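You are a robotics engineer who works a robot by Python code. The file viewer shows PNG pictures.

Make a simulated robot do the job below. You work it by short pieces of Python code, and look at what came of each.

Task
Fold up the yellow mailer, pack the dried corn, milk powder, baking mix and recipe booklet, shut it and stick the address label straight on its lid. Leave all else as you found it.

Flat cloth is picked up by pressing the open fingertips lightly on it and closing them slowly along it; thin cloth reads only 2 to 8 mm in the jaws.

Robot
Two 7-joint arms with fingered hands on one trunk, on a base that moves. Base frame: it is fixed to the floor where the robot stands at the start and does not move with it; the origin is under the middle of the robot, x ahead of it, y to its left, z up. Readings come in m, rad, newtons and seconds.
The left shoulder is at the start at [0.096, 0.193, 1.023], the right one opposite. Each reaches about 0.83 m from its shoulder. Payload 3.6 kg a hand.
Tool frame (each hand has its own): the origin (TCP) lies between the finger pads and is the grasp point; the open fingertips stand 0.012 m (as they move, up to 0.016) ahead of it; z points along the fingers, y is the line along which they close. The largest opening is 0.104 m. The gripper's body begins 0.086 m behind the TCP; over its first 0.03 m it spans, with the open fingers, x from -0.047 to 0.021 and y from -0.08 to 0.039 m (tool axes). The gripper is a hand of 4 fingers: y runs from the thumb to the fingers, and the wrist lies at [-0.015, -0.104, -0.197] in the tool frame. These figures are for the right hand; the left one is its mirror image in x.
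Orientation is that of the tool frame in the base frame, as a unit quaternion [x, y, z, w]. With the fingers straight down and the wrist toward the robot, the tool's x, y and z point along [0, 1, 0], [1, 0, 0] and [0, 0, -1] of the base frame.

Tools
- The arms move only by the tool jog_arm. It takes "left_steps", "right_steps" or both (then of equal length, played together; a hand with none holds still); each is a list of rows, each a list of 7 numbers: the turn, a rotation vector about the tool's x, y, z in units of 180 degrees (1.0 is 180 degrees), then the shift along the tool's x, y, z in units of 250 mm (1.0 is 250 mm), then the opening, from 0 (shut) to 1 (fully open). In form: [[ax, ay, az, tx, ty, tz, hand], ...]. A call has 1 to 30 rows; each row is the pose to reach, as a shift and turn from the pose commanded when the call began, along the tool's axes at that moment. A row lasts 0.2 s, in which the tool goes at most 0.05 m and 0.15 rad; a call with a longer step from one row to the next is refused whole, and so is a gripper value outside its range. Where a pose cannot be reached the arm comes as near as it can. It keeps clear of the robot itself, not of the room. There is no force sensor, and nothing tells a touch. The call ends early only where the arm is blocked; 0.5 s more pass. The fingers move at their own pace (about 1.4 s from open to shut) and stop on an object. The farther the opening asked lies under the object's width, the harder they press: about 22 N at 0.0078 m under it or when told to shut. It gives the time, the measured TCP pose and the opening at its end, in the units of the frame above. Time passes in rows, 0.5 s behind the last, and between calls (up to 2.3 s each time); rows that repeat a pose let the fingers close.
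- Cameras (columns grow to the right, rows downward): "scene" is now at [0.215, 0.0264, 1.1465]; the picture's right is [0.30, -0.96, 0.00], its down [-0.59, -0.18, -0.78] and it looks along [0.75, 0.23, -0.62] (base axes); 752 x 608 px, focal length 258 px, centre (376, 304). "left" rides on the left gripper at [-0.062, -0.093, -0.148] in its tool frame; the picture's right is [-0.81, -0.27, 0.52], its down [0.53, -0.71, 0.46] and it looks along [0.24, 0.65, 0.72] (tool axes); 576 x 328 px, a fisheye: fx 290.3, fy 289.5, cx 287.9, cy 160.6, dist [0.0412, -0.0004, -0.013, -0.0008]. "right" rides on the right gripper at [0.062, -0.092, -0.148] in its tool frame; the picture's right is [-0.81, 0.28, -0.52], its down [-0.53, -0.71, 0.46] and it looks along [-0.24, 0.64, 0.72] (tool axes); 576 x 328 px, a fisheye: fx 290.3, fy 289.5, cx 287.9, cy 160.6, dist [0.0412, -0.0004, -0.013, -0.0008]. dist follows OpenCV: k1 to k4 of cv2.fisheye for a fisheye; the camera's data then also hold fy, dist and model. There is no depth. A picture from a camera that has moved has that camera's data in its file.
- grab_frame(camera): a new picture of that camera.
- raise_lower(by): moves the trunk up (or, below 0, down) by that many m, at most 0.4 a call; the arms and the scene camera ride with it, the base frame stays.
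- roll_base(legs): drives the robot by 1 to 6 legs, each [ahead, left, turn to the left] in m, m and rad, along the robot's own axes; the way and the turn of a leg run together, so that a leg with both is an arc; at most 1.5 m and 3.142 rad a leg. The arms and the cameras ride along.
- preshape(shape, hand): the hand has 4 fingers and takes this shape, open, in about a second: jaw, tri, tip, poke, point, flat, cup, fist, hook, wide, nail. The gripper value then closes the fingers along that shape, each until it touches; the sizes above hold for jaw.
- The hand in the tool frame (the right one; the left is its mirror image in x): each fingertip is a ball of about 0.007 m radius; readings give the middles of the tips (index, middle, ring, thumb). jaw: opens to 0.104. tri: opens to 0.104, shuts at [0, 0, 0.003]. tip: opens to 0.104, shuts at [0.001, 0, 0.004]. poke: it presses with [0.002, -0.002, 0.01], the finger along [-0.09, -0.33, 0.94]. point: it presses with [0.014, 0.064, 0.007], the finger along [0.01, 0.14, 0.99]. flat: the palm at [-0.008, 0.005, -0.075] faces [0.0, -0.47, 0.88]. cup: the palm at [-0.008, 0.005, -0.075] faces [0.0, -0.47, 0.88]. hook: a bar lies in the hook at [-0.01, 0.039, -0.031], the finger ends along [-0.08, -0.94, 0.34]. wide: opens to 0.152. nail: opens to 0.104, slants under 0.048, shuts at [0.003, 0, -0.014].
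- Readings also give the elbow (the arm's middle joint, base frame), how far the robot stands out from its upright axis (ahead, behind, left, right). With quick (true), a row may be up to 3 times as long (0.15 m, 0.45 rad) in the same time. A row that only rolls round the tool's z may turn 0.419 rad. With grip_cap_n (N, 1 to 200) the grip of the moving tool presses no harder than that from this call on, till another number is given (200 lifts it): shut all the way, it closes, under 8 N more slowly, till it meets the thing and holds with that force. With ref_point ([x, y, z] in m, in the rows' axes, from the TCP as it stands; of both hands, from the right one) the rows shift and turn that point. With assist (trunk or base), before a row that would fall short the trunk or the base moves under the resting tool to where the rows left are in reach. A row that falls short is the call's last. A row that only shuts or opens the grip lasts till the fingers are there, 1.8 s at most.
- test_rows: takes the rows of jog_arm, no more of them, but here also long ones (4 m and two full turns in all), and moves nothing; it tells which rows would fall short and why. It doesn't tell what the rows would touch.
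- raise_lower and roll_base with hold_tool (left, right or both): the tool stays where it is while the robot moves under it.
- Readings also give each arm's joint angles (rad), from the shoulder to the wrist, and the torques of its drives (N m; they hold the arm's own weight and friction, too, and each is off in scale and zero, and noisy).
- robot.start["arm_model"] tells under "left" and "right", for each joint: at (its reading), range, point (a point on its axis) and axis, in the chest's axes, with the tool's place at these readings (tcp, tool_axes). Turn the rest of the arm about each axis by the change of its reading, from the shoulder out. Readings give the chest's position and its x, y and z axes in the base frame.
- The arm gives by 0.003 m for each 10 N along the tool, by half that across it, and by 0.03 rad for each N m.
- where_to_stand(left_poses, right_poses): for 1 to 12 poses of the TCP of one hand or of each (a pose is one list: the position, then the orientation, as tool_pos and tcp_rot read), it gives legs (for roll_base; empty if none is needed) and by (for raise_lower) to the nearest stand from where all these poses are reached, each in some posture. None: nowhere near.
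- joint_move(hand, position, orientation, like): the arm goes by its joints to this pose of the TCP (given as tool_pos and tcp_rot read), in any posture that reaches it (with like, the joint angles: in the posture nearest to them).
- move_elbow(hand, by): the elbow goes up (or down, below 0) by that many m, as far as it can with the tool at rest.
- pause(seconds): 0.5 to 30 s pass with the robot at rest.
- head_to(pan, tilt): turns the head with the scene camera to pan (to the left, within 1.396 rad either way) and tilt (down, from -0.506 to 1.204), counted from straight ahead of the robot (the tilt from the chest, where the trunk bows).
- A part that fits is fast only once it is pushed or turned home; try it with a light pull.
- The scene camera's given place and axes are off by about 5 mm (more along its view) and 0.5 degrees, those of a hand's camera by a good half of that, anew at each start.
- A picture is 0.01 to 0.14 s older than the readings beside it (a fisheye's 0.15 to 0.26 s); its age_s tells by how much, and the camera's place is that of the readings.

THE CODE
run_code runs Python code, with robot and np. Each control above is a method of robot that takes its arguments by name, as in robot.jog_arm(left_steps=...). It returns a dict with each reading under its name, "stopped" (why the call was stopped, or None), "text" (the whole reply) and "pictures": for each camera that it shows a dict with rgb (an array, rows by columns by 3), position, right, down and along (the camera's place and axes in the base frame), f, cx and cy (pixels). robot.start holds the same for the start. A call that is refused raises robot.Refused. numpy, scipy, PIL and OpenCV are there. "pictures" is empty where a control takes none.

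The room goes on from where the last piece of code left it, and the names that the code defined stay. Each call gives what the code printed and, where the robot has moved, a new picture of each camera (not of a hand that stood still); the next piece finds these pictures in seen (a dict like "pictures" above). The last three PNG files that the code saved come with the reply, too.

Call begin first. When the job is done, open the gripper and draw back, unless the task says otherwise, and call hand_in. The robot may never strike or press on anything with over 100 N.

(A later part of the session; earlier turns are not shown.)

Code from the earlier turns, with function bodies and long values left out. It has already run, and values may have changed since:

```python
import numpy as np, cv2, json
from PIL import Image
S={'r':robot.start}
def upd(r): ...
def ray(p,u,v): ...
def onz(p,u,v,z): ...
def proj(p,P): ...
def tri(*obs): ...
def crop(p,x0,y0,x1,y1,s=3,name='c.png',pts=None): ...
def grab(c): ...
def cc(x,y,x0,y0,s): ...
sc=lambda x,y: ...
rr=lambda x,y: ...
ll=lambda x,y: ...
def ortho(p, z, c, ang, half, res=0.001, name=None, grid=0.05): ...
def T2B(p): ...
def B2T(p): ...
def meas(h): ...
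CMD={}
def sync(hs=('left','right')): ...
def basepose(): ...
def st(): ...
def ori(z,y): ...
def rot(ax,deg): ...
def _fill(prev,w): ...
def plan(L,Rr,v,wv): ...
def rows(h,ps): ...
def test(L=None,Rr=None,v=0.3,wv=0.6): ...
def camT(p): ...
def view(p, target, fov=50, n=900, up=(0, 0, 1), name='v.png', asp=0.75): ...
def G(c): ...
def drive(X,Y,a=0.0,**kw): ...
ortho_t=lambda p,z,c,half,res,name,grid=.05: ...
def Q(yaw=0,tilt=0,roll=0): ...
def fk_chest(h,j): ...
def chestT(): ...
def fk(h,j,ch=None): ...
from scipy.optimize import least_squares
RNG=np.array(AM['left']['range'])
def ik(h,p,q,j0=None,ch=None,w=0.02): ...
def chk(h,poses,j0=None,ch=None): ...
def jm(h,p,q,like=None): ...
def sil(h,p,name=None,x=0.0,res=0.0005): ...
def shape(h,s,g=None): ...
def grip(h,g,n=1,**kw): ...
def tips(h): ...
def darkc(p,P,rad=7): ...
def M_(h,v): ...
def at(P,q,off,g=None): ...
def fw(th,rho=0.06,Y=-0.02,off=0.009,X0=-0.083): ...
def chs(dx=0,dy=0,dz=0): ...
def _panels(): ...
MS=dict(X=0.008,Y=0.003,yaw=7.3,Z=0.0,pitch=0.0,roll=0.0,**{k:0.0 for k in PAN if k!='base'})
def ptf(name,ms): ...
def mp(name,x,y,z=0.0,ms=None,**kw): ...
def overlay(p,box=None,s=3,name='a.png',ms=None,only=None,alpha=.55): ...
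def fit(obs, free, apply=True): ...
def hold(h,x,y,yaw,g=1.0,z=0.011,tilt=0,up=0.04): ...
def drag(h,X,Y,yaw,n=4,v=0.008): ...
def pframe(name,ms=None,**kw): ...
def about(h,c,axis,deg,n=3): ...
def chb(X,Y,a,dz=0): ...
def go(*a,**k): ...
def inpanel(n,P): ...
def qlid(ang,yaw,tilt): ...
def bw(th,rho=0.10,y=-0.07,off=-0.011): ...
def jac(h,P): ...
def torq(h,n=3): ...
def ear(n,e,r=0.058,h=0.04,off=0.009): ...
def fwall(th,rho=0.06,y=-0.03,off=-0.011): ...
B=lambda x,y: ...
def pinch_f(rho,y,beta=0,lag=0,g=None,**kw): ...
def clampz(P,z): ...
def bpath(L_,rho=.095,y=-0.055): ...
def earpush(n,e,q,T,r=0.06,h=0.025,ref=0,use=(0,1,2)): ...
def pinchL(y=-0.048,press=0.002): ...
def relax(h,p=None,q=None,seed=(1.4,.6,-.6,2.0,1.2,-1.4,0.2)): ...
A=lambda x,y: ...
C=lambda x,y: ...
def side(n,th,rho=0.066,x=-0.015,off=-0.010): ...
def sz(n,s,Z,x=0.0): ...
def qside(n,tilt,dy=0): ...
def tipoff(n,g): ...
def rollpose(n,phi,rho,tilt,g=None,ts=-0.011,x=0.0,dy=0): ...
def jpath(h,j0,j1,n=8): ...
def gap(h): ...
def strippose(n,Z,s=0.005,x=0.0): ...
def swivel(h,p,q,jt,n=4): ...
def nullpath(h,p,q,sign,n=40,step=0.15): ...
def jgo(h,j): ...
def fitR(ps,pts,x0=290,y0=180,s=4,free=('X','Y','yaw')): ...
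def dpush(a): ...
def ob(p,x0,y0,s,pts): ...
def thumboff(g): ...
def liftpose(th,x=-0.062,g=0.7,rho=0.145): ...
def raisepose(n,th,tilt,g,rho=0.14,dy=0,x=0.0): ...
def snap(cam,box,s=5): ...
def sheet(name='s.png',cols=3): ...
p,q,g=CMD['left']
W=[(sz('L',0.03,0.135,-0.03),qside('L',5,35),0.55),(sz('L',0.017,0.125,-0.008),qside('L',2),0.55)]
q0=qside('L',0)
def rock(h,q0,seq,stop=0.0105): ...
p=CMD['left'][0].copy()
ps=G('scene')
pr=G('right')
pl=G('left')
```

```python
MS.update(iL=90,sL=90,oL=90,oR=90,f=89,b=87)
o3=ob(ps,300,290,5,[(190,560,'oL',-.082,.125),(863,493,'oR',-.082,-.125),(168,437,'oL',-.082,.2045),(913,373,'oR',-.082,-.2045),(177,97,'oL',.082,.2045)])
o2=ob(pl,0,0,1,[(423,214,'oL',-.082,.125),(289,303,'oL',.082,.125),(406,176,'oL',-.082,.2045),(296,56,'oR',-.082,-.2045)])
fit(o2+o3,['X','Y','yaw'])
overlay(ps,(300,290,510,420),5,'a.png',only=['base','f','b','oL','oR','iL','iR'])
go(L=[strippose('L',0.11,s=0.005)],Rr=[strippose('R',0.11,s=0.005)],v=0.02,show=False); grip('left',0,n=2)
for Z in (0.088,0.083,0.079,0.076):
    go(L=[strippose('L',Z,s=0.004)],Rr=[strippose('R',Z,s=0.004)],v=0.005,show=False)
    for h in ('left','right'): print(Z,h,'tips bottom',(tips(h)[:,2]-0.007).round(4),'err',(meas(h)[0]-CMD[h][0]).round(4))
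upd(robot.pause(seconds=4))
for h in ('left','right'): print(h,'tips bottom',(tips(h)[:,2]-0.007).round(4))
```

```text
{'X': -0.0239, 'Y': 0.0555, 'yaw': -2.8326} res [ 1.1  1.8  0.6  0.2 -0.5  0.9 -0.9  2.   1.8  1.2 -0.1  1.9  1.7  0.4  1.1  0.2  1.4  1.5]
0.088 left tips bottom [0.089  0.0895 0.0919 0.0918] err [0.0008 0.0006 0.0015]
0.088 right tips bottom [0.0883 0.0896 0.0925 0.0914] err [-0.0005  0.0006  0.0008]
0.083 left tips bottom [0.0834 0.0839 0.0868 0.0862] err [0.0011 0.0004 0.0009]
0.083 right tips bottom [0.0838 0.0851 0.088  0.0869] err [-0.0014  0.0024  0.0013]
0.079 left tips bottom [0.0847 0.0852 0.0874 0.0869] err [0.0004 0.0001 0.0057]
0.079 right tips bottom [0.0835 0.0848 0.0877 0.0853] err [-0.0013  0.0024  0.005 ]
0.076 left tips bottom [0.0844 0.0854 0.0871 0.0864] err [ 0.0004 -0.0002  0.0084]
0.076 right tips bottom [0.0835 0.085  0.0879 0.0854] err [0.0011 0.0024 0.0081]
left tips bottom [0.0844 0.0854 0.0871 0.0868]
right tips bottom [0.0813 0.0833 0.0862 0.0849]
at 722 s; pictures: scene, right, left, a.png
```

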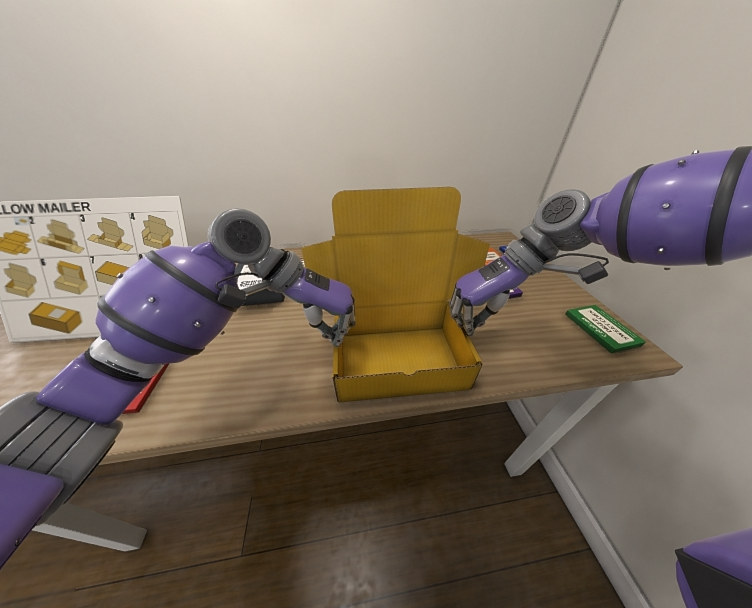

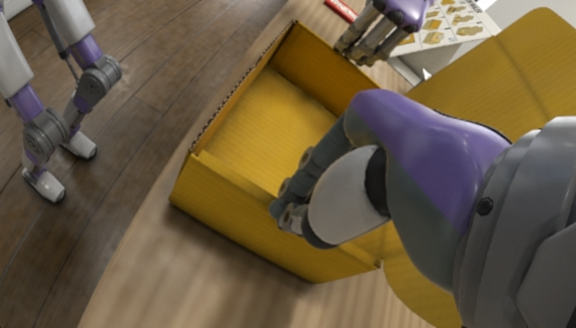

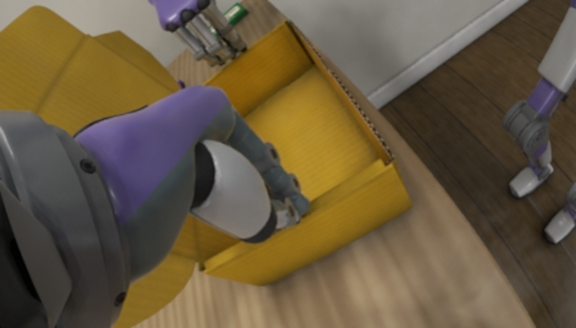

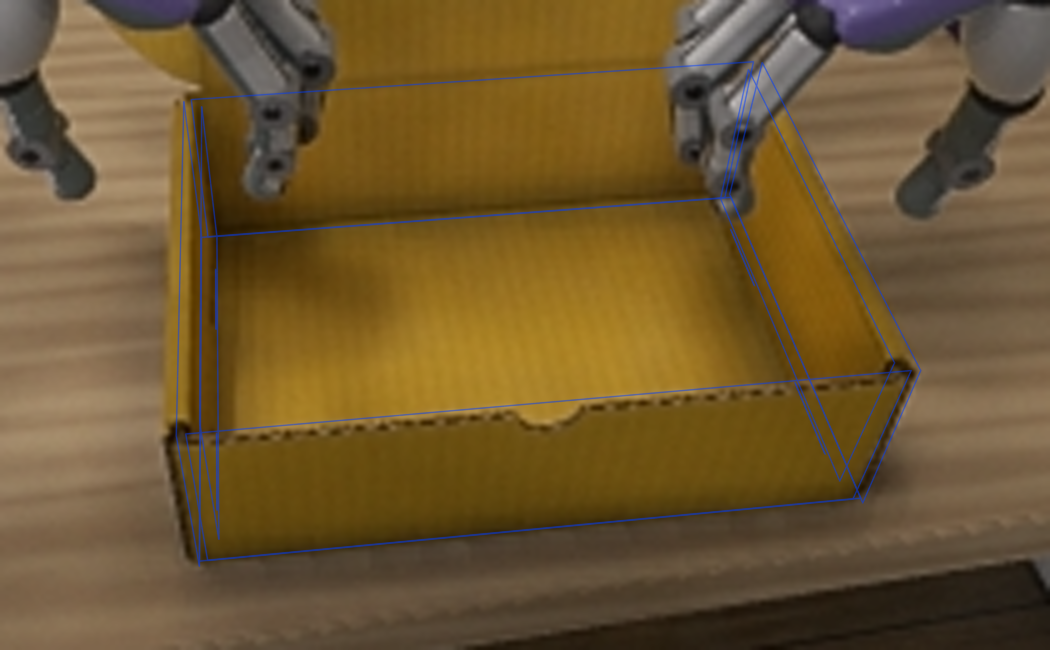

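```python
pL,qL,_=CMD['left']; pR,qR,_=CMD['right']
go(L=[(pL+[0,0,0.04],qL,0.0)],Rr=[(pR+[0,0,0.04],qR,0.0)],v=0.02,show=False)
qv=rot('z',MS['yaw'])*Q(62,12)
pv=mp('base',0.0,0.07); pv[2]=0.04
pu=mp('base',-0.025,0.04); pu[2]=0.125
go(L=[(np.array([-0.03,0.33,0.15]),Q(-60,8),0.4)],v=0.025,show=False)
chk('right',[(pu,qv),(pv,qv)])
go(Rr=[(pu,qv,0.0),(pv,qv,0.0)],v=0.02)
pr=G('right')
V=view(pr,mp('base',-0.02,0.118),fov=45,n=1100,name='v.png')
```

```text
r [-0.047  0.097  0.125] e 0.0000 0.0 j [-0.27  2.47  0.52  2.07 -0.26  0.06  2.13] marg 0.10 elb [-0.26 -0.21  0.47] wr [-0.11 -0.03  0.3 ]
r [-0.02   0.125  0.04 ] e 0.0000 0.0 j [-0.62  2.55  0.65  1.9  -0.32 -0.04  2.08] marg 0.01 elb [-0.21 -0.18  0.4 ] wr [-0.08 -0.01  0.21]
L p [-0.0284  0.3283  0.1503] err [ 0.0016 -0.0017  0.0003] 0.5deg y [ 0.49 -0.86  0.15] z [ 0.07 -0.12 -0.99] w 0.04 elb [-0.29  0.59  0.18] j [ 1.34  0.85 -0.46  1.92  1.47 -1.38 -0.32]
R p [-0.0211  0.1273  0.0412] err [-0.0007  0.0019  0.0012] 0.5deg y [0.49 0.84 0.21] z [ 0.11  0.18 -0.98] w 0.0 elb [-0.21 -0.18  0.4 ] j [-0.62  2.56  0.65  1.9  -0.53 -0.05  2.29]
base (array([-0.5421,  0.1684]), np.float64(-1.9602845595767526e-05)) trunk [-0.352, 0.184] t 727.7
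at 728 s; pictures: scene, right, left, v.png
```

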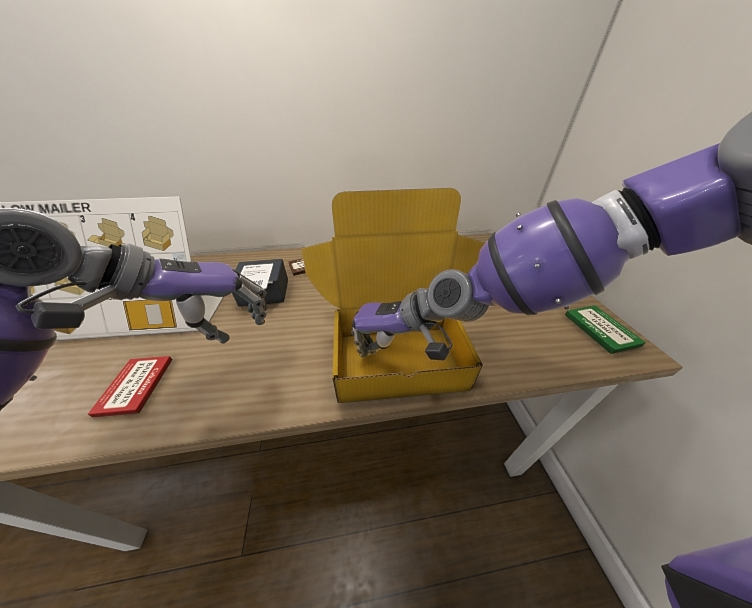

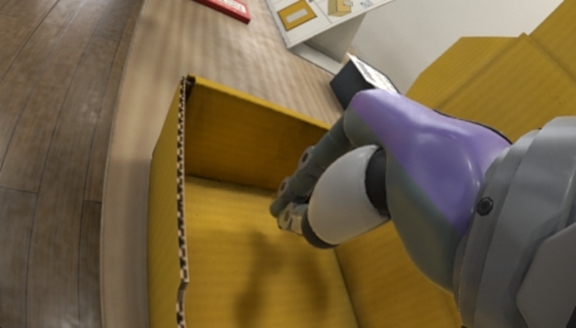

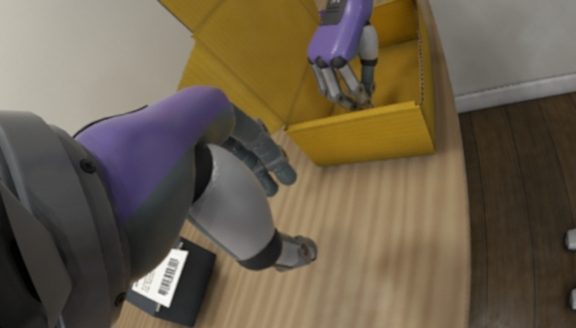

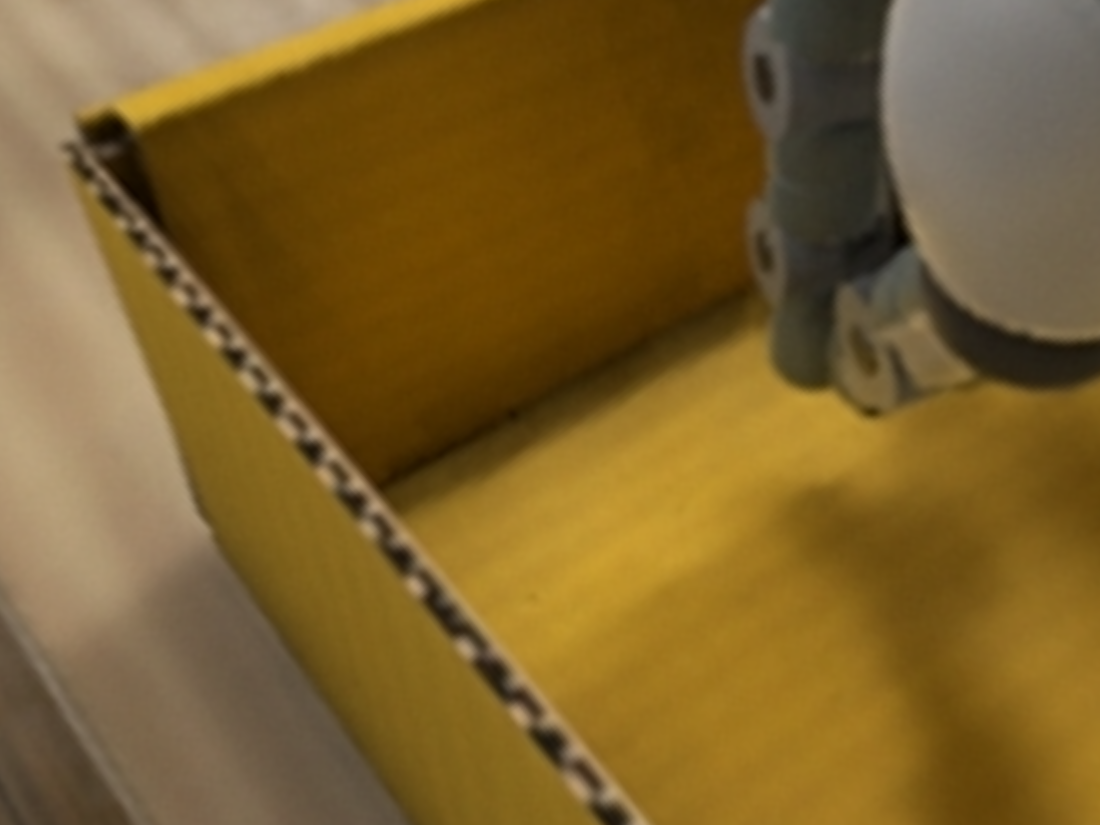

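```python
pu=mp('base',-0.03,0.03); pu[2]=0.135
go(Rr=[(pu,qv,0.0),(np.array([-0.06,-0.10,0.16]),Q(30,10),0.4)],v=0.025)
print(S['r']['text'])
print(RNG)
```

```text
L p [-0.029   0.3292  0.1504] err [ 0.001  -0.0008  0.0004] 0.5deg y [ 0.49 -0.86  0.14] z [ 0.07 -0.12 -0.99] w 0.04 elb [-0.29  0.59  0.18] j [ 1.33  0.85 -0.46  1.92  1.47 -1.38 -0.32]
R p [-0.0621 -0.0983  0.1618] err [-0.0021  0.0017  0.0018] 0.5deg y [0.85 0.5  0.18] z [ 0.16  0.09 -0.98] w 0.0389 elb [-0.39 -0.26  0.51] j [ 0.32  2.3  -0.15  2.18 -0.32  0.06  2.31]
base (array([-0.5421,  0.1684]), np.float64(-1.9602845595767526e-05)) trunk [-0.352, 0.184] t 730.9
clock: 730.9
left_tool_pos: [0.4641, 0.2231, 0.9514]
left_tcp_rot: [0.807, 0.587, 0.044, 0.057]
left_width: 0.04
left_shape: jaw
left_fingertips: [[-0.0061, 0.028, 0.0039], [0.011, 0.0271, 0.0039], [0.0265, 0.0278, 0.0011], [-0.0004, -0.0272, 0.0027]]
left_joint angles: [1.333, 0.85, -0.461, 1.92, 1.468, -1.382, -0.319]
left_joint torques: [13.82, 3.74, 5.95, 1.57, 0.36, 0.68, -0.03]
left_elbow: [0.0943, 0.2363, 0.9826]
right_tool_pos: [0.7279, -0.115, 0.9628]
right_tcp_rot: [0.15, 0.985, 0.089, 0.016]
right_width: 0.0389
right_shape: jaw
right_fingertips: [[0.0066, 0.0268, 0.0038], [-0.0109, 0.0274, 0.0042], [-0.0279, 0.0276, 0.0005], [-0.0016, -0.0281, 0.0027]]
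right_joint angles: [0.316, 2.302, -0.15, 2.178, -0.323, 0.063, 2.313]
right_joint torques: [8.4, 8.31, 4.11, -5.55, 0.0, -0.26, -0.04]
right_elbow: [0.5935, -0.4526, 1.3125]
right joints allow a turn about the tool's z of: [0.349, -6.283]
trunk travel left (down, up): [-0.352, 0.184]
robot x, y, heading: [0.1936, -0.2417, 0.74]
stands out: [0.573, 0.272, 0.498, 0.504]
chest position: [0.2376, -0.2004, 1.1321]
chest axes: [[0.6317, 0.5738, -0.5213], [-0.6724, 0.7402, -0.0002], [0.3858, 0.3506, 0.8534]]
head pan, tilt: [-0.15, 0.702]
[[-1.1519  2.9671]
 [-0.4014  2.5656]
 [-2.5656  2.5656]
 [ 0.0349  2.5133]
 [-2.8623  2.8623]
 [-2.0071  2.0071]
 [-3.002   3.002 ]]
at 731 s; pictures: scene, right
```

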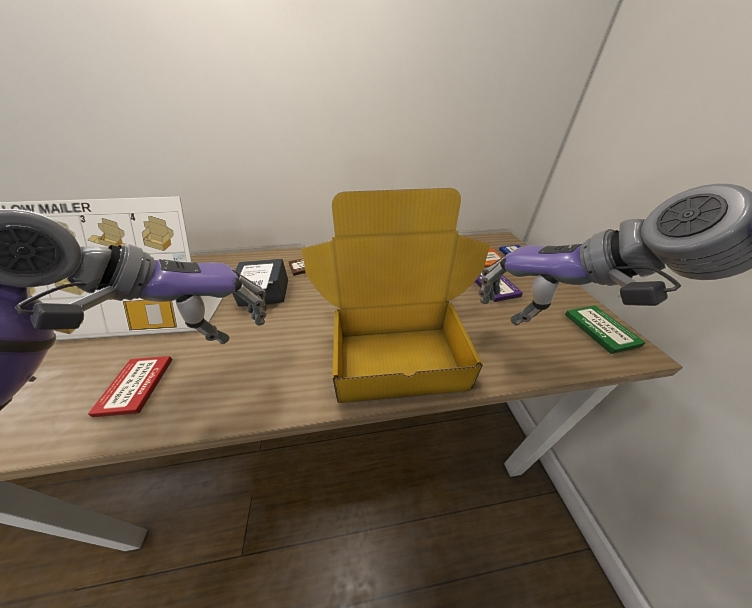

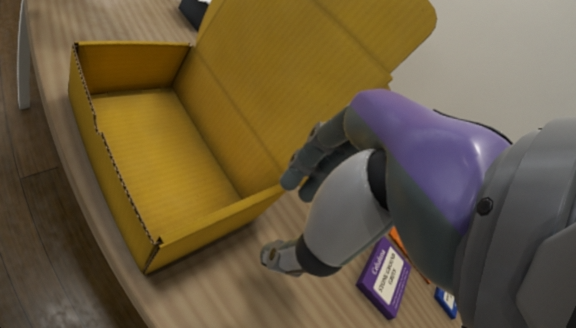

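```python
print(robot.start['left_joint angles'],robot.start['right_joint angles'])
print('shoulders',fk('left',np.zeros(7))[2][1].round(3),fk('right',np.zeros(7))[2][1].round(3))
for j in ([0.4,0.25,0,0.3,0,0,0],[-0.2,0.3,0,2.2,1.5,-0.3,0],[-0.3,0.3,0,2.3,1.5,-1.0,0],[0.0,0.3,0,2.4,1.5,-1.2,0]):
    a,M,pts,_=fk('left',np.array(j,float)); print(j,'tcp',a.round(2),'z',M[:,2].round(2),'y',M[:,1].round(2),'elb',pts[3].round(2),'wr',pts[5].round(2))
jpath('left',S['r']['left_joint angles'],[-0.1,0.3,0,2.4,1.5,-1.0,0],6)
p,q,g=CMD['right']; jr=chk('right',[(p+[-0.02,-0.05,0],Q(10,10))],np.array([1.0,.8,0,2.1,1.2,-1.4,0.2])); jpath('right',S['r']['right_joint angles'],jr,6)
```

```text
[1.768, 0.766, -0.483, 2.091, 0.997, -2.011, 0.778] [2.039, 0.803, -0.749, 2.112, -1.974, 1.963, -2.145]
shoulders [-0.464  0.362  0.321] [-0.465 -0.023  0.321]
[0.4, 0.25, 0, 0.3, 0, 0, 0] tcp [-0.46  0.55 -0.48] z [-0.47  0.23 -0.85] y [ 0.88  0.08 -0.46] elb [-0.48  0.44  0.02] wr [-0.46  0.51 -0.26]
[-0.2, 0.3, 0, 2.2, 1.5, -0.3, 0] tcp [-0.19  0.28 -0.03] z [ 0.4  -0.86 -0.31] y [0.91 0.4  0.05] elb [-0.65  0.45  0.08] wr [-0.37  0.41  0.01]
[-0.3, 0.3, 0, 2.3, 1.5, -1.0, 0] tcp [-0.35  0.19 -0.02] z [-0.3  -0.92 -0.25] y [ 0.95 -0.27 -0.16] elb [-0.67  0.45  0.1 ] wr [-0.39  0.4   0.03]
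[0.0, 0.3, 0, 2.4, 1.5, -1.2, 0] tcp [-0.3   0.18  0.05] z [-0.39 -0.84 -0.37] y [ 0.87 -0.47  0.15] elb [-0.59  0.45  0.05] wr [-0.31  0.4   0.1 ]
0.00 tcp [-0.03  0.33  0.15] cam [-0.14  0.4   0.28] elb [-0.29  0.59  0.19] wr [-0.08  0.45  0.33]
0.17 tcp [-0.07  0.28  0.1 ] cam [-0.17  0.37  0.23] elb [-0.32  0.57  0.13] wr [-0.1   0.43  0.26]
0.33 tcp [-0.12  0.24  0.07] cam [-0.2   0.35  0.2 ] elb [-0.36  0.55  0.09] wr [-0.13  0.41  0.21]
0.50 tcp [-0.17  0.21  0.05] cam [-0.24  0.34  0.17] elb [-0.42  0.53  0.06] wr [-0.17  0.4   0.16]
0.67 tcp [-0.22  0.19  0.04] cam [-0.28  0.33  0.15] elb [-0.48  0.5   0.04] wr [-0.22  0.4   0.12]
0.83 tcp [-0.26  0.18  0.04] cam [-0.32  0.33  0.14] elb [-0.55  0.48  0.04] wr [-0.28  0.4   0.09]
1.00 tcp [-0.29  0.18  0.05] cam [-0.35  0.33  0.14] elb [-0.62  0.45  0.07] wr [-0.34  0.4   0.08]
r [-0.08 -0.15  0.16] e 0.0000 0.0 j [ 0.71  0.9   0.32  2.29  1.02 -1.56  0.26] marg 0.23 elb [-0.41 -0.27  0.14] wr [-0.21 -0.19  0.34]
0.00 tcp [-0.06 -0.1   0.16] cam [-0.2  -0.1   0.29] elb [-0.39 -0.26  0.51] wr [-0.17 -0.18  0.34]
0.17 tcp [-0.01 -0.1   0.22] cam [-0.18 -0.1   0.29] elb [-0.41 -0.3   0.46] wr [-0.18 -0.18  0.34]
0.33 tcp [ 0.02 -0.14  0.26] cam [-0.16 -0.1   0.3 ] elb [-0.43 -0.32  0.4 ] wr [-0.19 -0.18  0.34]
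0.50 tcp [ 0.02 -0.18  0.26] cam [-0.15 -0.11  0.31] elb [-0.44 -0.34  0.33] wr [-0.19 -0.18  0.34]
0.67 tcp [-0.   -0.2   0.23] cam [-0.15 -0.11  0.3 ] elb [-0.44 -0.33  0.26] wr [-0.2  -0.18  0.34]
0.83 tcp [-0.04 -0.19  0.19] cam [-0.17 -0.11  0.3 ] elb [-0.43 -0.31  0.2 ] wr [-0.21 -0.19  0.34]
1.00 tcp [-0.08 -0.15  0.16] cam [-0.21 -0.11  0.29] elb [-0.41 -0.27  0.14] wr [-0.21 -0.19  0.34]
at 731 s; pictures: none, as the robot has not moved
```

```python
drive(-0.78,0.12,0.0)
p,q,g=CMD['right']; p=p+[0,-0.03,0.0]; jr=chk('right',[(p,Q(10,10))],np.array([1.0,.8,0,2.1,1.2,-1.4,0.2]))
jgo('right',jr)
LP=np.array([0.35,0.22,0,0.7,1.2,-0.3,0]); jpath('left',S['r']['left_joint angles'],LP,6)
```

```text
L p [-0.2644  0.2805  0.152 ] err [0. 0. 0.] 0.0deg y [ 0.5  -0.86  0.14] z [ 0.08 -0.12 -0.99] w 0.04 elb [-0.53  0.54  0.18] j [ 1.34  0.85 -0.46  1.92  1.46 -1.38 -0.31]
R p [-0.2992 -0.1466  0.1619] err [0. 0. 0.] 0.0deg y [0.85 0.5  0.18] z [ 0.16  0.09 -0.98] w 0.0392 elb [-0.63 -0.31  0.51] j [ 0.32  2.3  -0.15  2.18 -0.32  0.06  2.31]
base (array([-0.7794,  0.1205]), np.float64(-0.004019602845595771)) trunk [-0.354, 0.182] t 733.0
r [-0.299 -0.177  0.162] e 0.0000 0.0 j [ 0.82  0.93  0.15  2.27  0.98 -1.53  0.34] marg 0.24 elb [-0.63 -0.32  0.15] wr [-0.43 -0.22  0.34]
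L p [-0.2644  0.2805  0.1519] err [ 0.      0.     -0.0001] 0.0deg y [ 0.5  -0.86  0.14] z [ 0.08 -0.12 -0.99] w 0.04 elb [-0.53  0.54  0.18] j [ 1.34  0.85 -0.46  1.92  1.46 -1.38 -0.31]
R p [-0.2981 -0.1761  0.162 ] err [0. 0. 0.] 0.0deg y [0.97 0.17 0.18] z [ 0.17  0.03 -0.98] w 0.0393 elb [-0.63 -0.33  0.16] j [ 0.82  0.96  0.14  2.28  0.98 -1.51  0.36]
base (array([-0.7798,  0.1204]), np.float64(-0.004019602845595771)) trunk [-0.354, 0.182] t 736.2
0.00 tcp [-0.26  0.28  0.15] cam [-0.37  0.35  0.28] elb [-0.53  0.54  0.19] wr [-0.32  0.4   0.33]
0.17 tcp [-0.22  0.28  0.09] cam [-0.33  0.35  0.22] elb [-0.54  0.52  0.14] wr [-0.28  0.43  0.25]
0.33 tcp [-0.19  0.3   0.01] cam [-0.3   0.36  0.14] elb [-0.56  0.49  0.1 ] wr [-0.28  0.45  0.15]
0.50 tcp [-0.2   0.32 -0.11] cam [-0.3   0.37  0.04] elb [-0.59  0.47  0.07] wr [-0.31  0.46  0.03]
0.67 tcp [-0.26  0.35 -0.23] cam [-0.34  0.38 -0.07] elb [-0.63  0.44  0.04] wr [-0.37  0.47 -0.08]
0.83 tcp [-0.37  0.37 -0.36] cam [-0.42  0.38 -0.18] elb [-0.68  0.41  0.02] wr [-0.48  0.46 -0.18]
1.00 tcp [-0.54  0.37 -0.45] cam [-0.55  0.37 -0.26] elb [-0.73  0.38  0.02] wr [-0.62  0.43 -0.25]
at 736 s; pictures: scene, right, left
```

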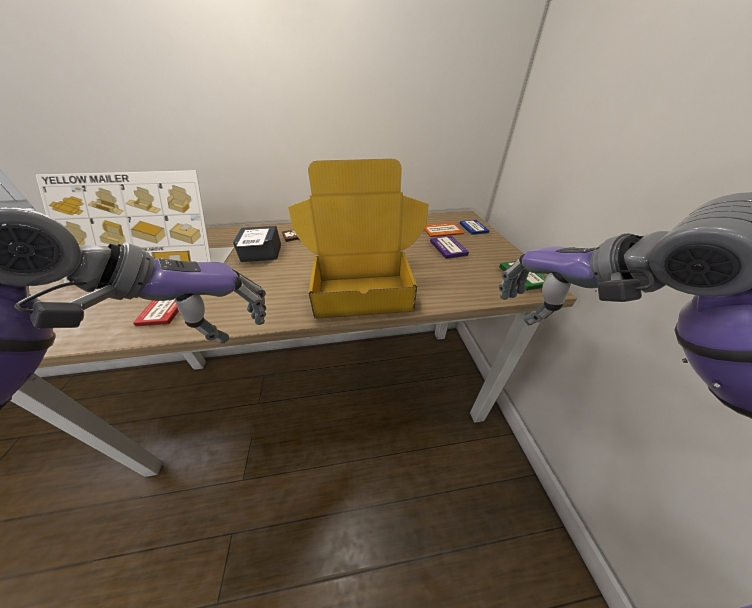

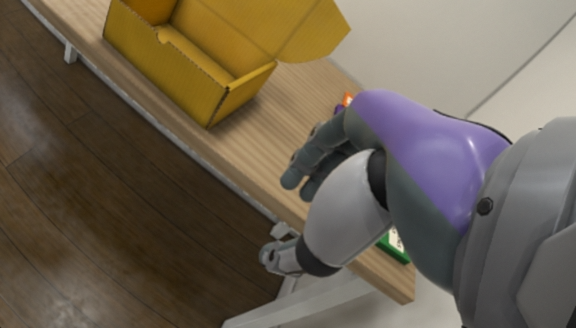

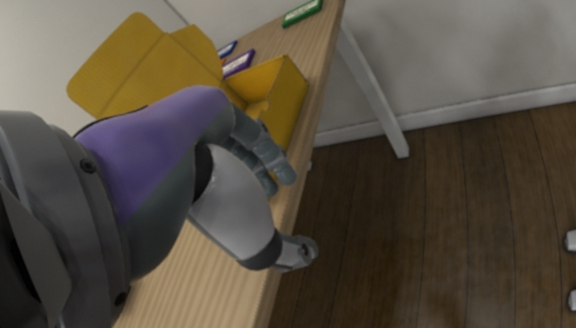

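```python
go(L=[(np.array([-0.29,0.32,-0.08]),Q(-50,25),0.1)],v=0.04,show=False)
jpath('left',S['r']['left_joint angles'],LP,4)
jgo('left',LP)
print(S['r']['stands out'])
drive(-0.45,0.03,np.radians(-28))
r=upd(robot.head_to(pan=-0.2,tilt=0.7))
print(S['r']['stands out'])
```

```text
0.00 tcp [-0.29  0.32 -0.08] cam [-0.43  0.39  0.02] elb [-0.67  0.53  0.1 ] wr [-0.39  0.47  0.06]
0.25 tcp [-0.29  0.37 -0.17] cam [-0.42  0.4  -0.05] elb [-0.68  0.5   0.07] wr [-0.41  0.49 -0.03]
0.50 tcp [-0.33  0.4  -0.27] cam [-0.44  0.4  -0.12] elb [-0.7   0.46  0.04] wr [-0.45  0.49 -0.11]
0.75 tcp [-0.42  0.41 -0.37] cam [-0.48  0.4  -0.19] elb [-0.71  0.42  0.03] wr [-0.52  0.48 -0.19]
1.00 tcp [-0.54  0.37 -0.45] cam [-0.55  0.37 -0.26] elb [-0.73  0.38  0.02] wr [-0.62  0.43 -0.25]
L p [-0.543   0.3753 -0.4483] err [0. 0. 0.] 0.0deg y [ 0.61  0.64 -0.48] z [-0.  -0.6 -0.8] w 0.0102 elb [-0.73  0.38  0.02] j [ 0.35  0.23 -0.03  0.69  1.24 -0.28 -0.02]
R p [-0.298  -0.1764  0.1619] err [ 0.0002 -0.0003 -0.0001] 0.3deg y [0.97 0.17 0.18] z [ 0.18  0.03 -0.98] w 0.0393 elb [-0.63 -0.33  0.15] j [ 0.81  0.96  0.14  2.28  0.98 -1.51  0.37]
base (array([-0.7798,  0.1204]), np.float64(-0.004019602845595771)) trunk [-0.354, 0.182] t 740.2
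[0.54, 0.272, 0.386, 0.529]
L p [-0.1257  0.147  -0.4495] err [0. 0. 0.] 0.0deg y [ 0.83  0.29 -0.48] z [-0.28 -0.52 -0.8 ] w 0.0102 elb [-0.29  0.24  0.02] j [ 0.35  0.23 -0.04  0.7   1.21 -0.29  0.03]
R p [-0.1648 -0.4557  0.1622] err [0. 0. 0.] 0.0deg y [ 0.94 -0.3   0.18] z [ 0.17 -0.05 -0.98] w 0.0393 elb [-0.53 -0.44  0.16] j [ 0.81  0.96  0.14  2.28  0.98 -1.51  0.36]
base (array([-0.4524,  0.0328]), np.float64(-0.48601960284559576)) trunk [-0.353, 0.183] t 743.9
[0.54, 0.272, 0.387, 0.529]
at 745 s; pictures: scene, right, left
```

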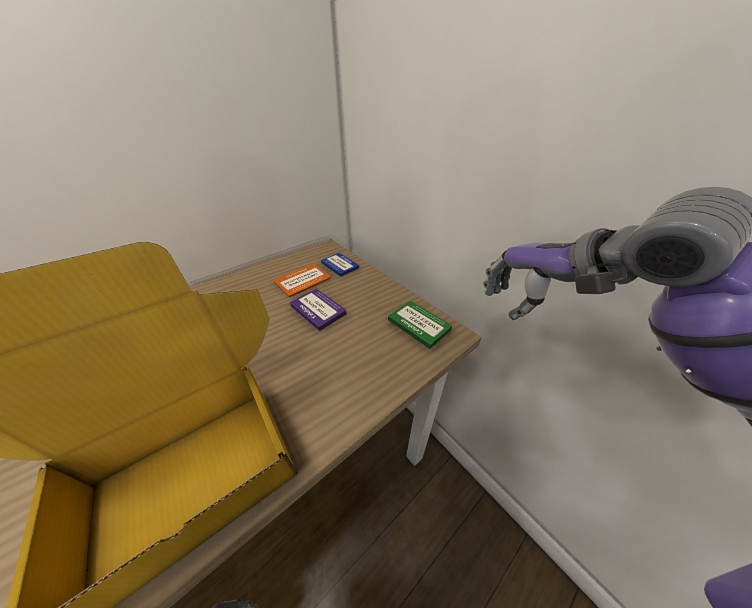

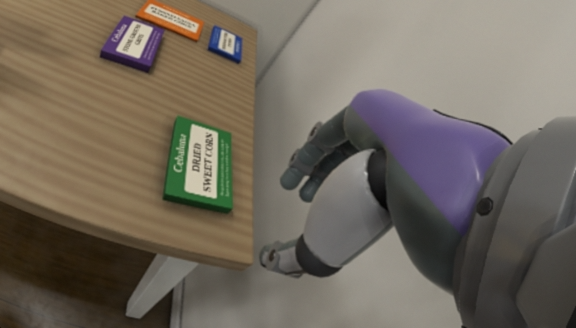

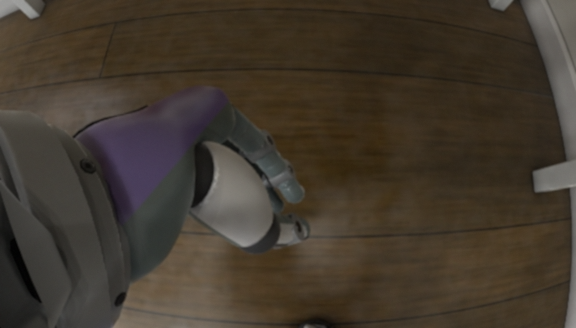

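```python
ps=G('scene'); pr=G('right')
crop(ps,260,240,470,360,6,'a.png'); crop(pr,140,100,260,225,8,'b.png'); crop(pr,90,0,260,85,7,'c.png')
```

```text
at 745 s; pictures: a.png, b.png, c.png
```

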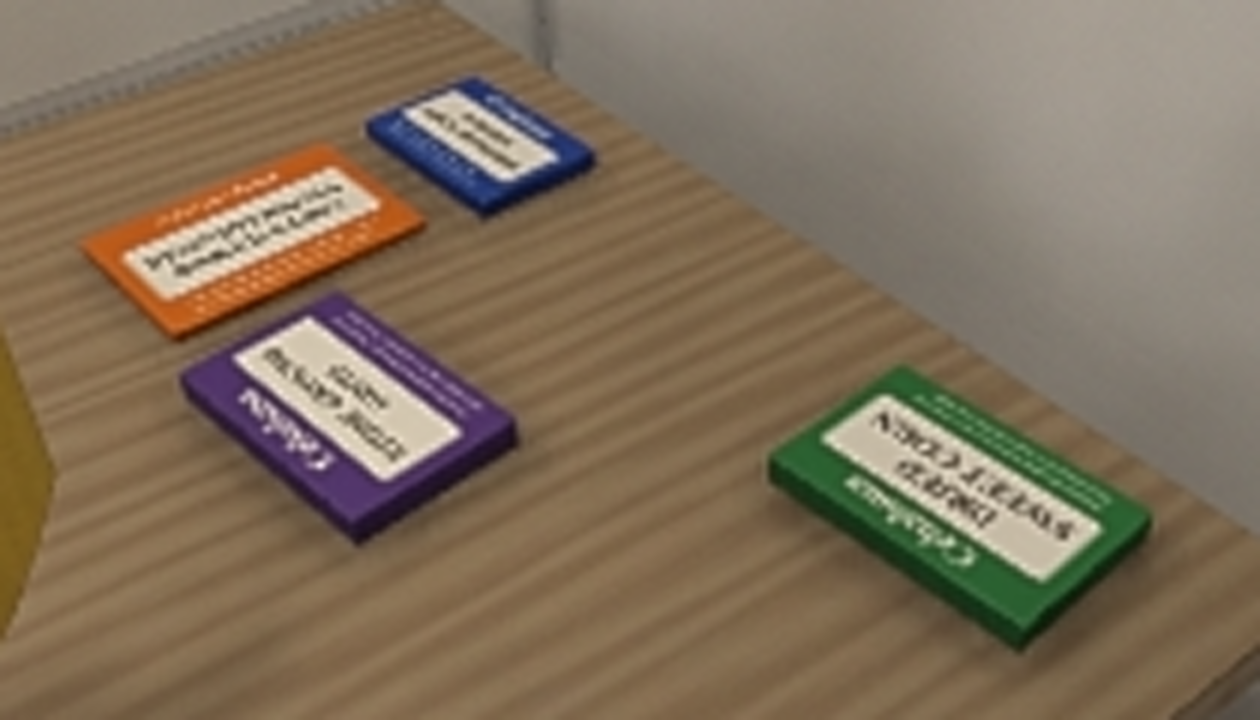

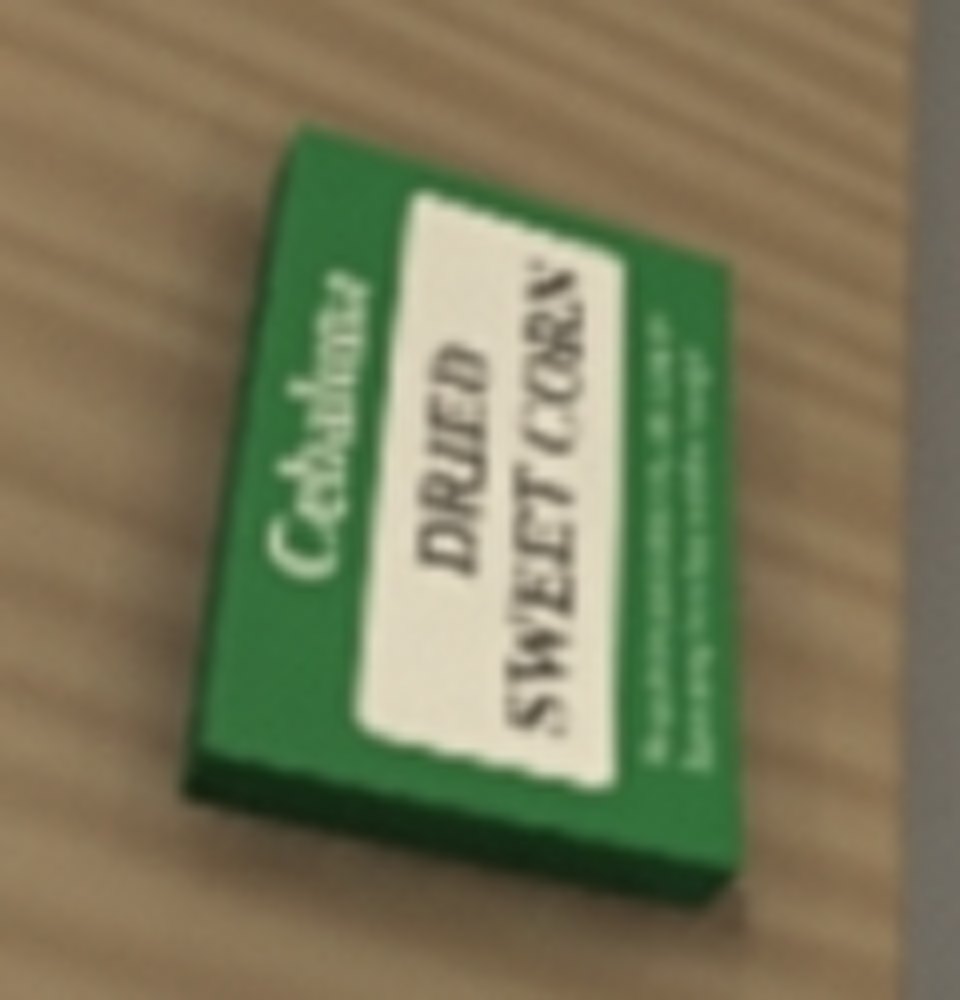

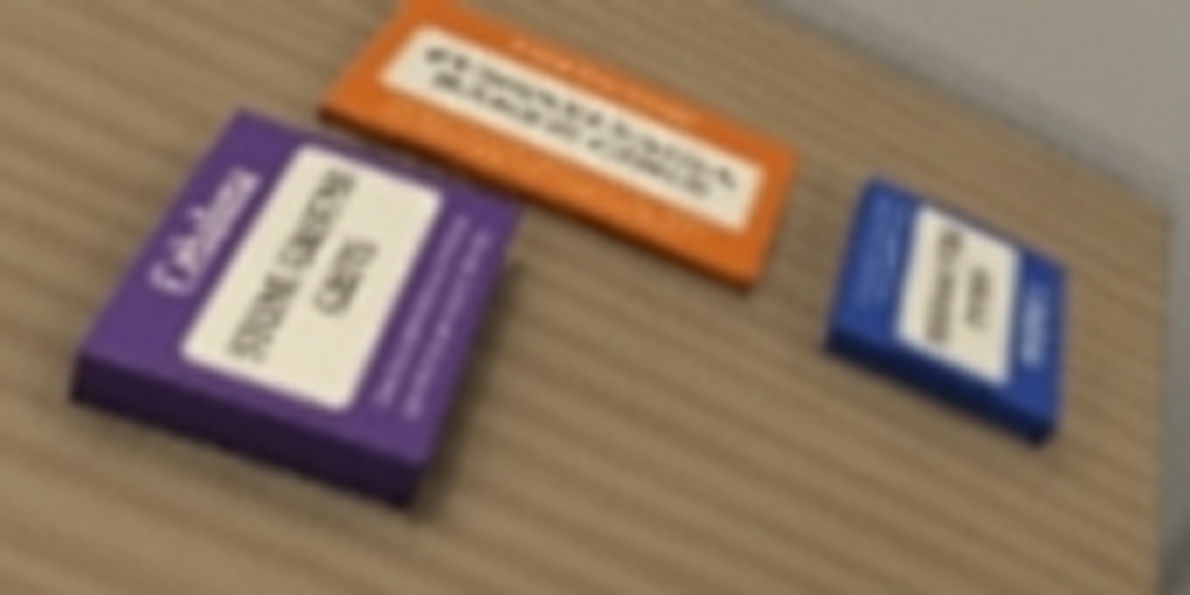

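```python
def cub(v,sx,sy,t):
    X,Y,a,L,W,H=v; return np.array([X,Y,0])+rot('z',a).apply([sx*L/2,sy*W/2,t*H])
def fitcub(obs,v0,free=range(6)):
    free=list(free)
    def f(x):
        v=np.array(v0,float); v[free]=x
        return np.concatenate([proj(o[0],cub(v,*o[3:]))[0]-[o[1],o[2]] for o in obs])
    s=least_squares(f,np.array(v0,float)[free],x_scale=np.array([.001,.001,1,.001,.001,.001])[free]); v=np.array(v0,float); v[free]=s.x
    print(v.round(4),'rms %.2f'%np.sqrt(np.mean(s.fun**2))); return v
gS=ob(ps,260,240,6,[(768,459,1,1,1),(900,363,1,-1,1),(1151,513,-1,-1,1),(1021,624,-1,1,1),(1020,653,-1,1,0),(768,483,1,1,0),(1148,540,-1,-1,0)])
gR=ob(pr,140,100,8,[(301,118,1,1,1),(730,265,1,-1,1),(740,872,-1,-1,1),(200,747,-1,1,1),(180,797,-1,1,0),(700,910,-1,-1,0)])
v0=[0,-0.44,0,0.13,0.09,0.018]
vS=fitcub(gS,v0); vR=fitcub(gR,v0); GREEN=fitcub(gS+gR,v0)
bS=ob(ps,260,240,6,[(365,123,1,1,1),(470,72,1,-1,1),(597,151,-1,-1,1),(485,202,-1,1,1),(485,219,-1,1,0),(596,167,-1,-1,0)])
bR=ob(pr,90,0,7,[(872,174,1,1,1),(1067,267,1,-1,1),(1058,420,-1,-1,1),(830,324,-1,1,1),(824,350,-1,1,0),(1044,445,-1,-1,0)])
v0=[0.34,-0.44,0,0.11,0.08,0.014]; fitcub(bS,v0); fitcub(bR,v0); BLUE=fitcub(bS+bR,v0)
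oS=ob(ps,260,240,6,[(78,243,1,1,1),(323,141,1,-1,1),(428,222,-1,-1,1),(176,335,-1,1,1),(176,343,-1,1,0)])
oR_=ob(pr,90,0,7,[(797,151,1,-1,1),(755,280,-1,-1,1),(320,105,-1,1,1),(750,293,-1,-1,0),(317,118,-1,1,0)])
v0=[0.34,-0.31,0,0.1,0.137,0.005]; ORANGE=fitcub(oS+oR_,v0)
pS=ob(ps,260,240,6,[(180,373,1,1,1),(336,289,1,-1,1),(518,421,-1,-1,1),(355,523,-1,1,1),(357,547,-1,1,0),(518,445,-1,-1,0)])
pR=ob(pr,90,0,7,[(240,107,1,1,1),(522,203,1,-1,1),(425,463,-1,-1,1),(78,357,-1,1,1),(68,400,-1,1,0),(408,508,-1,-1,0)])
PURPLE=fitcub(pS+pR,[0.2,-0.28,0,0.13,0.09,0.018])
```

```text
[-0.0087 -0.4376  5.2408  0.1278  0.0841  0.0149] rms 0.29
[-0.0106 -0.4367  3.9792  0.129   0.0836  0.014 ] rms 0.18
[-0.0101 -0.4368  4.2225  0.1288  0.0837  0.0142] rms 0.54
[ 0.3457 -0.4403  3.6381  0.1103  0.0734  0.0103] rms 0.27
[ 0.3409 -0.4428  1.9045  0.1087  0.0739  0.0092] rms 0.33
[ 0.3468 -0.4428  2.1568  0.1128  0.074   0.0074] rms 0.58
[ 0.3484 -0.3099  2.5635  0.1026  0.1399  0.0027] rms 0.43
[ 0.1973 -0.2766  5.8008  0.1324  0.0834  0.0118] rms 0.39
at 745 s; pictures: none, as the robot has not moved
```

```python
def gpose(v,yaw,Z,along=0.011,h='right',tilt=0,g=None):
    q=Q(yaw,tilt); p=np.array([v[0],v[1],Z])+q.apply([along*(1 if h=='right' else -1)*0.5,0,0]); p[2]=Z
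    return (p,q,g)
GREEN[2]=4.4
chk('right',[gpose(GREEN,-40,0.12),gpose(GREEN,-85.6,0.08),gpose(GREEN,-85.6,0.012)])
print(); chk('right',[gpose(GREEN,4.4,0.012)])
print('place'); 
for b in ((-0.45,0.03,-28),(-0.5,0.15,0),(-0.5,0.2,-10)):
    chk('right',[(np.array([-0.024,0.05,0.13]),Q(-3)),(np.array([-0.024,0.05,0.016]),Q(-3))],np.array([1.3,.5,-.6,2.0,1.0,-1.4,0.5]),chb(*b))
```

```text
r [-0.007 -0.433  0.12 ] e 0.0000 0.0 j [ 1.37  0.46 -0.44  1.77  0.38 -1.79  0.64] marg 0.22 elb [-0.33 -0.39  0.15] wr [-0.1  -0.38  0.32]
r [-0.005 -0.436  0.08 ] e 0.0000 0.0 j [ 1.32  0.06 -0.28  1.53 -0.4  -2.    0.99] marg 0.01 elb [-0.27 -0.3   0.12] wr [-0.03 -0.33  0.28]
r [-0.005 -0.436  0.012] e 0.0000 0.0 j [ 1.21  0.06 -0.29  1.47 -0.4  -1.85  1.07] marg 0.16 elb [-0.29 -0.28  0.09] wr [-0.03 -0.33  0.21]

r [-0.011 -0.431  0.012] e 0.0000 0.0 j [ 1.17  0.54 -0.36  1.57  0.85 -1.35 -0.21] marg 0.66 elb [-0.38 -0.39  0.12] wr [-0.11 -0.45  0.21]
place
r [-0.024  0.05   0.13 ] e 0.0000 0.0 j [ 1.55 -0.29 -1.2   1.86  0.4  -1.99  1.1 ] marg 0.02 elb [-0.19 -0.2   0.17] wr [-0.13  0.04  0.33]
r [-0.024  0.05   0.016] e 0.0000 0.0 j [ 1.4  -0.17 -1.41  1.8   0.26 -1.74  1.16] marg 0.24 elb [-0.23 -0.22  0.12] wr [-0.13  0.04  0.21]
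r [-0.024  0.05   0.13 ] e 0.0000 0.0 j [ 1.46  0.57 -0.81  2.29  0.62 -2.    1.12] marg 0.01 elb [-0.19 -0.19  0.17] wr [-0.13  0.04  0.33]
r [-0.024  0.05   0.016] e 0.0000 0.0 j [ 1.23  0.65 -0.97  2.22  0.37 -1.7   1.14] marg 0.30 elb [-0.24 -0.21  0.13] wr [-0.13  0.04  0.21]
r [-0.024  0.05   0.13 ] e 0.0000 0.0 j [ 1.44  0.46 -0.77  2.19  0.6  -1.92  0.91] marg 0.09 elb [-0.24 -0.16  0.16] wr [-0.13  0.04  0.33]
r [-0.024  0.05   0.016] e 0.0000 0.0 j [ 1.22  0.54 -0.91  2.12  0.38 -1.63  0.92] marg 0.38 elb [-0.29 -0.18  0.11] wr [-0.13  0.04  0.21]
at 745 s; pictures: none, as the robot has not moved
```

```python
shape('right','wide'); WT={}
for g in (1.0,0.9,0.85,0.75,0.68,0.6):
    w=grip('right',g,n=2); WT[g]=np.array(S['r']['right_fingertips']); print(g,w,WT[g].tolist())
shape('right','jaw')
for g in (1.0,0.8,0.7):
    w=grip('right',g,n=2); print('jaw',g,w,S['r']['right_fingertips'])
```

```text
1.0 0.1514 [[0.0059, 0.0826, -0.0142], [-0.0109, 0.0827, -0.0129], [-0.0285, 0.0843, -0.0161], [0.0, -0.0841, -0.0167]]
0.9 0.138 [[0.0059, 0.0749, -0.0089], [-0.0109, 0.075, -0.0067], [-0.0285, 0.0754, -0.011], [-0.0002, -0.0758, -0.0084]]
0.85 0.1292 [[0.006, 0.0708, -0.0048], [-0.0103, 0.0723, -0.0038], [-0.0274, 0.0728, -0.008], [-0.0007, -0.0713, -0.0051]]
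0.75 0.1136 [[0.006, 0.0634, -0.0002], [-0.0106, 0.0635, 0.0012], [-0.0266, 0.0642, -0.0024], [0.0003, -0.0639, 0.0]]
0.68 0.0976 [[0.0055, 0.0546, 0.0037], [-0.0104, 0.0599, 0.0041], [-0.0268, 0.0589, 0.0017], [0.0, -0.0595, 0.0014]]
0.6 0.0916 [[0.0061, 0.048, 0.0062], [-0.0111, 0.0521, 0.0049], [-0.0264, 0.0527, 0.0005], [-0.0004, -0.0503, 0.0026]]
jaw 1.0 0.1035 [[0.0066, 0.0586, 0.0031], [-0.0108, 0.0583, 0.0033], [-0.0278, 0.0602, 0.0006], [-0.0008, -0.0602, 0.0025]]
jaw 0.8 0.0807 [[0.0056, 0.0493, 0.0038], [-0.0115, 0.0497, 0.0038], [-0.0276, 0.0498, 0.0008], [-0.0006, -0.0503, 0.0032]]
jaw 0.7 0.0731 [[0.0062, 0.0436, 0.0041], [-0.011, 0.045, 0.0042], [-0.0271, 0.0439, 0.0003], [0.0002, -0.044, 0.0029]]
at 756 s; pictures: scene, right
```

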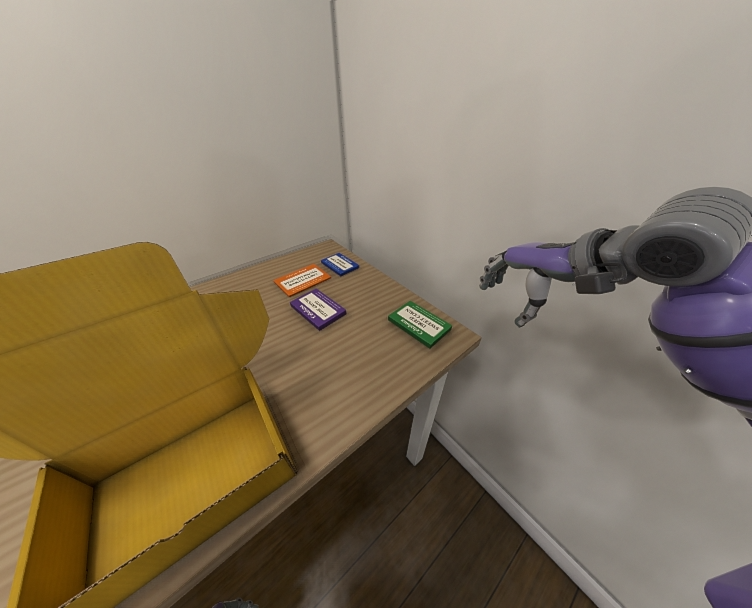

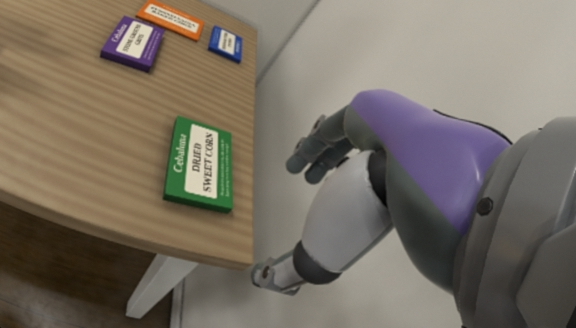

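```python
W=[gpose(GREEN,-45,0.11,g=1.0),gpose(GREEN,-85.6,0.05,g=1.0)]
go(Rr=[(np.array([-0.08,-0.42,0.14]),Q(-30,5),1.0)]+W,v=0.025)
def drawcub(p,v,box=None,s=2,name='a.png',extra=()):
    H,W_=p['rgb'].shape[:2]; x0,y0,x1,y1=box or (0,0,W_,H)
    im=cv2.resize(np.ascontiguousarray(p['rgb'][y0:y1,x0:x1]),None,fx=s,fy=s,interpolation=cv2.INTER_CUBIC)
    C=[(1,1),(1,-1),(-1,-1),(-1,1),(1,1)]
    for t in (0,1):
        E=np.vstack([np.linspace(cub(v,*C[i],t),cub(v,*C[i+1],t),8) for i in range(4)])
        u=(proj(p,E)+.5-[x0,y0])*s-.5; cv2.polylines(im,[np.int32(u*16)],False,(255,255,0) if t else (255,0,255),1,cv2.LINE_AA,4)
    for P in extra:
        u=(proj(p,np.array(P))[0]+.5-[x0,y0])*s-.5; cv2.circle(im,(int(u[0]),int(u[1])),3,(255,0,0),-1)
    Image.fromarray(im).save(name)
pr=G('right'); T=tips('right'); Td=T.copy(); Td[:,2]=0.007
drawcub(pr,GREEN,None,2,'a.png',list(T)+list(Td))
```

```text
L p [-0.1256  0.1469 -0.4495] err [ 0.0001 -0.0001  0.    ] 0.0deg y [ 0.83  0.29 -0.48] z [-0.28 -0.52 -0.8 ] w 0.0102 elb [-0.29  0.24  0.02] j [ 0.35  0.23 -0.04  0.7   1.21 -0.29  0.03]
R p [-0.0065 -0.4361  0.0486] err [-0.0018  0.0002 -0.0014] 0.3deg y [ 0.08 -1.   -0.  ] z [-0.  0. -1.] w 0.1027 elb [-0.3  -0.35  0.14] j [ 1.38  0.29 -0.6   1.52 -0.01 -1.99  1.32]
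base (array([-0.4524,  0.0328]), np.float64(-0.48601960284559576)) trunk [-0.353, 0.183] t 759.3
at 759 s; pictures: scene, right, a.png
```

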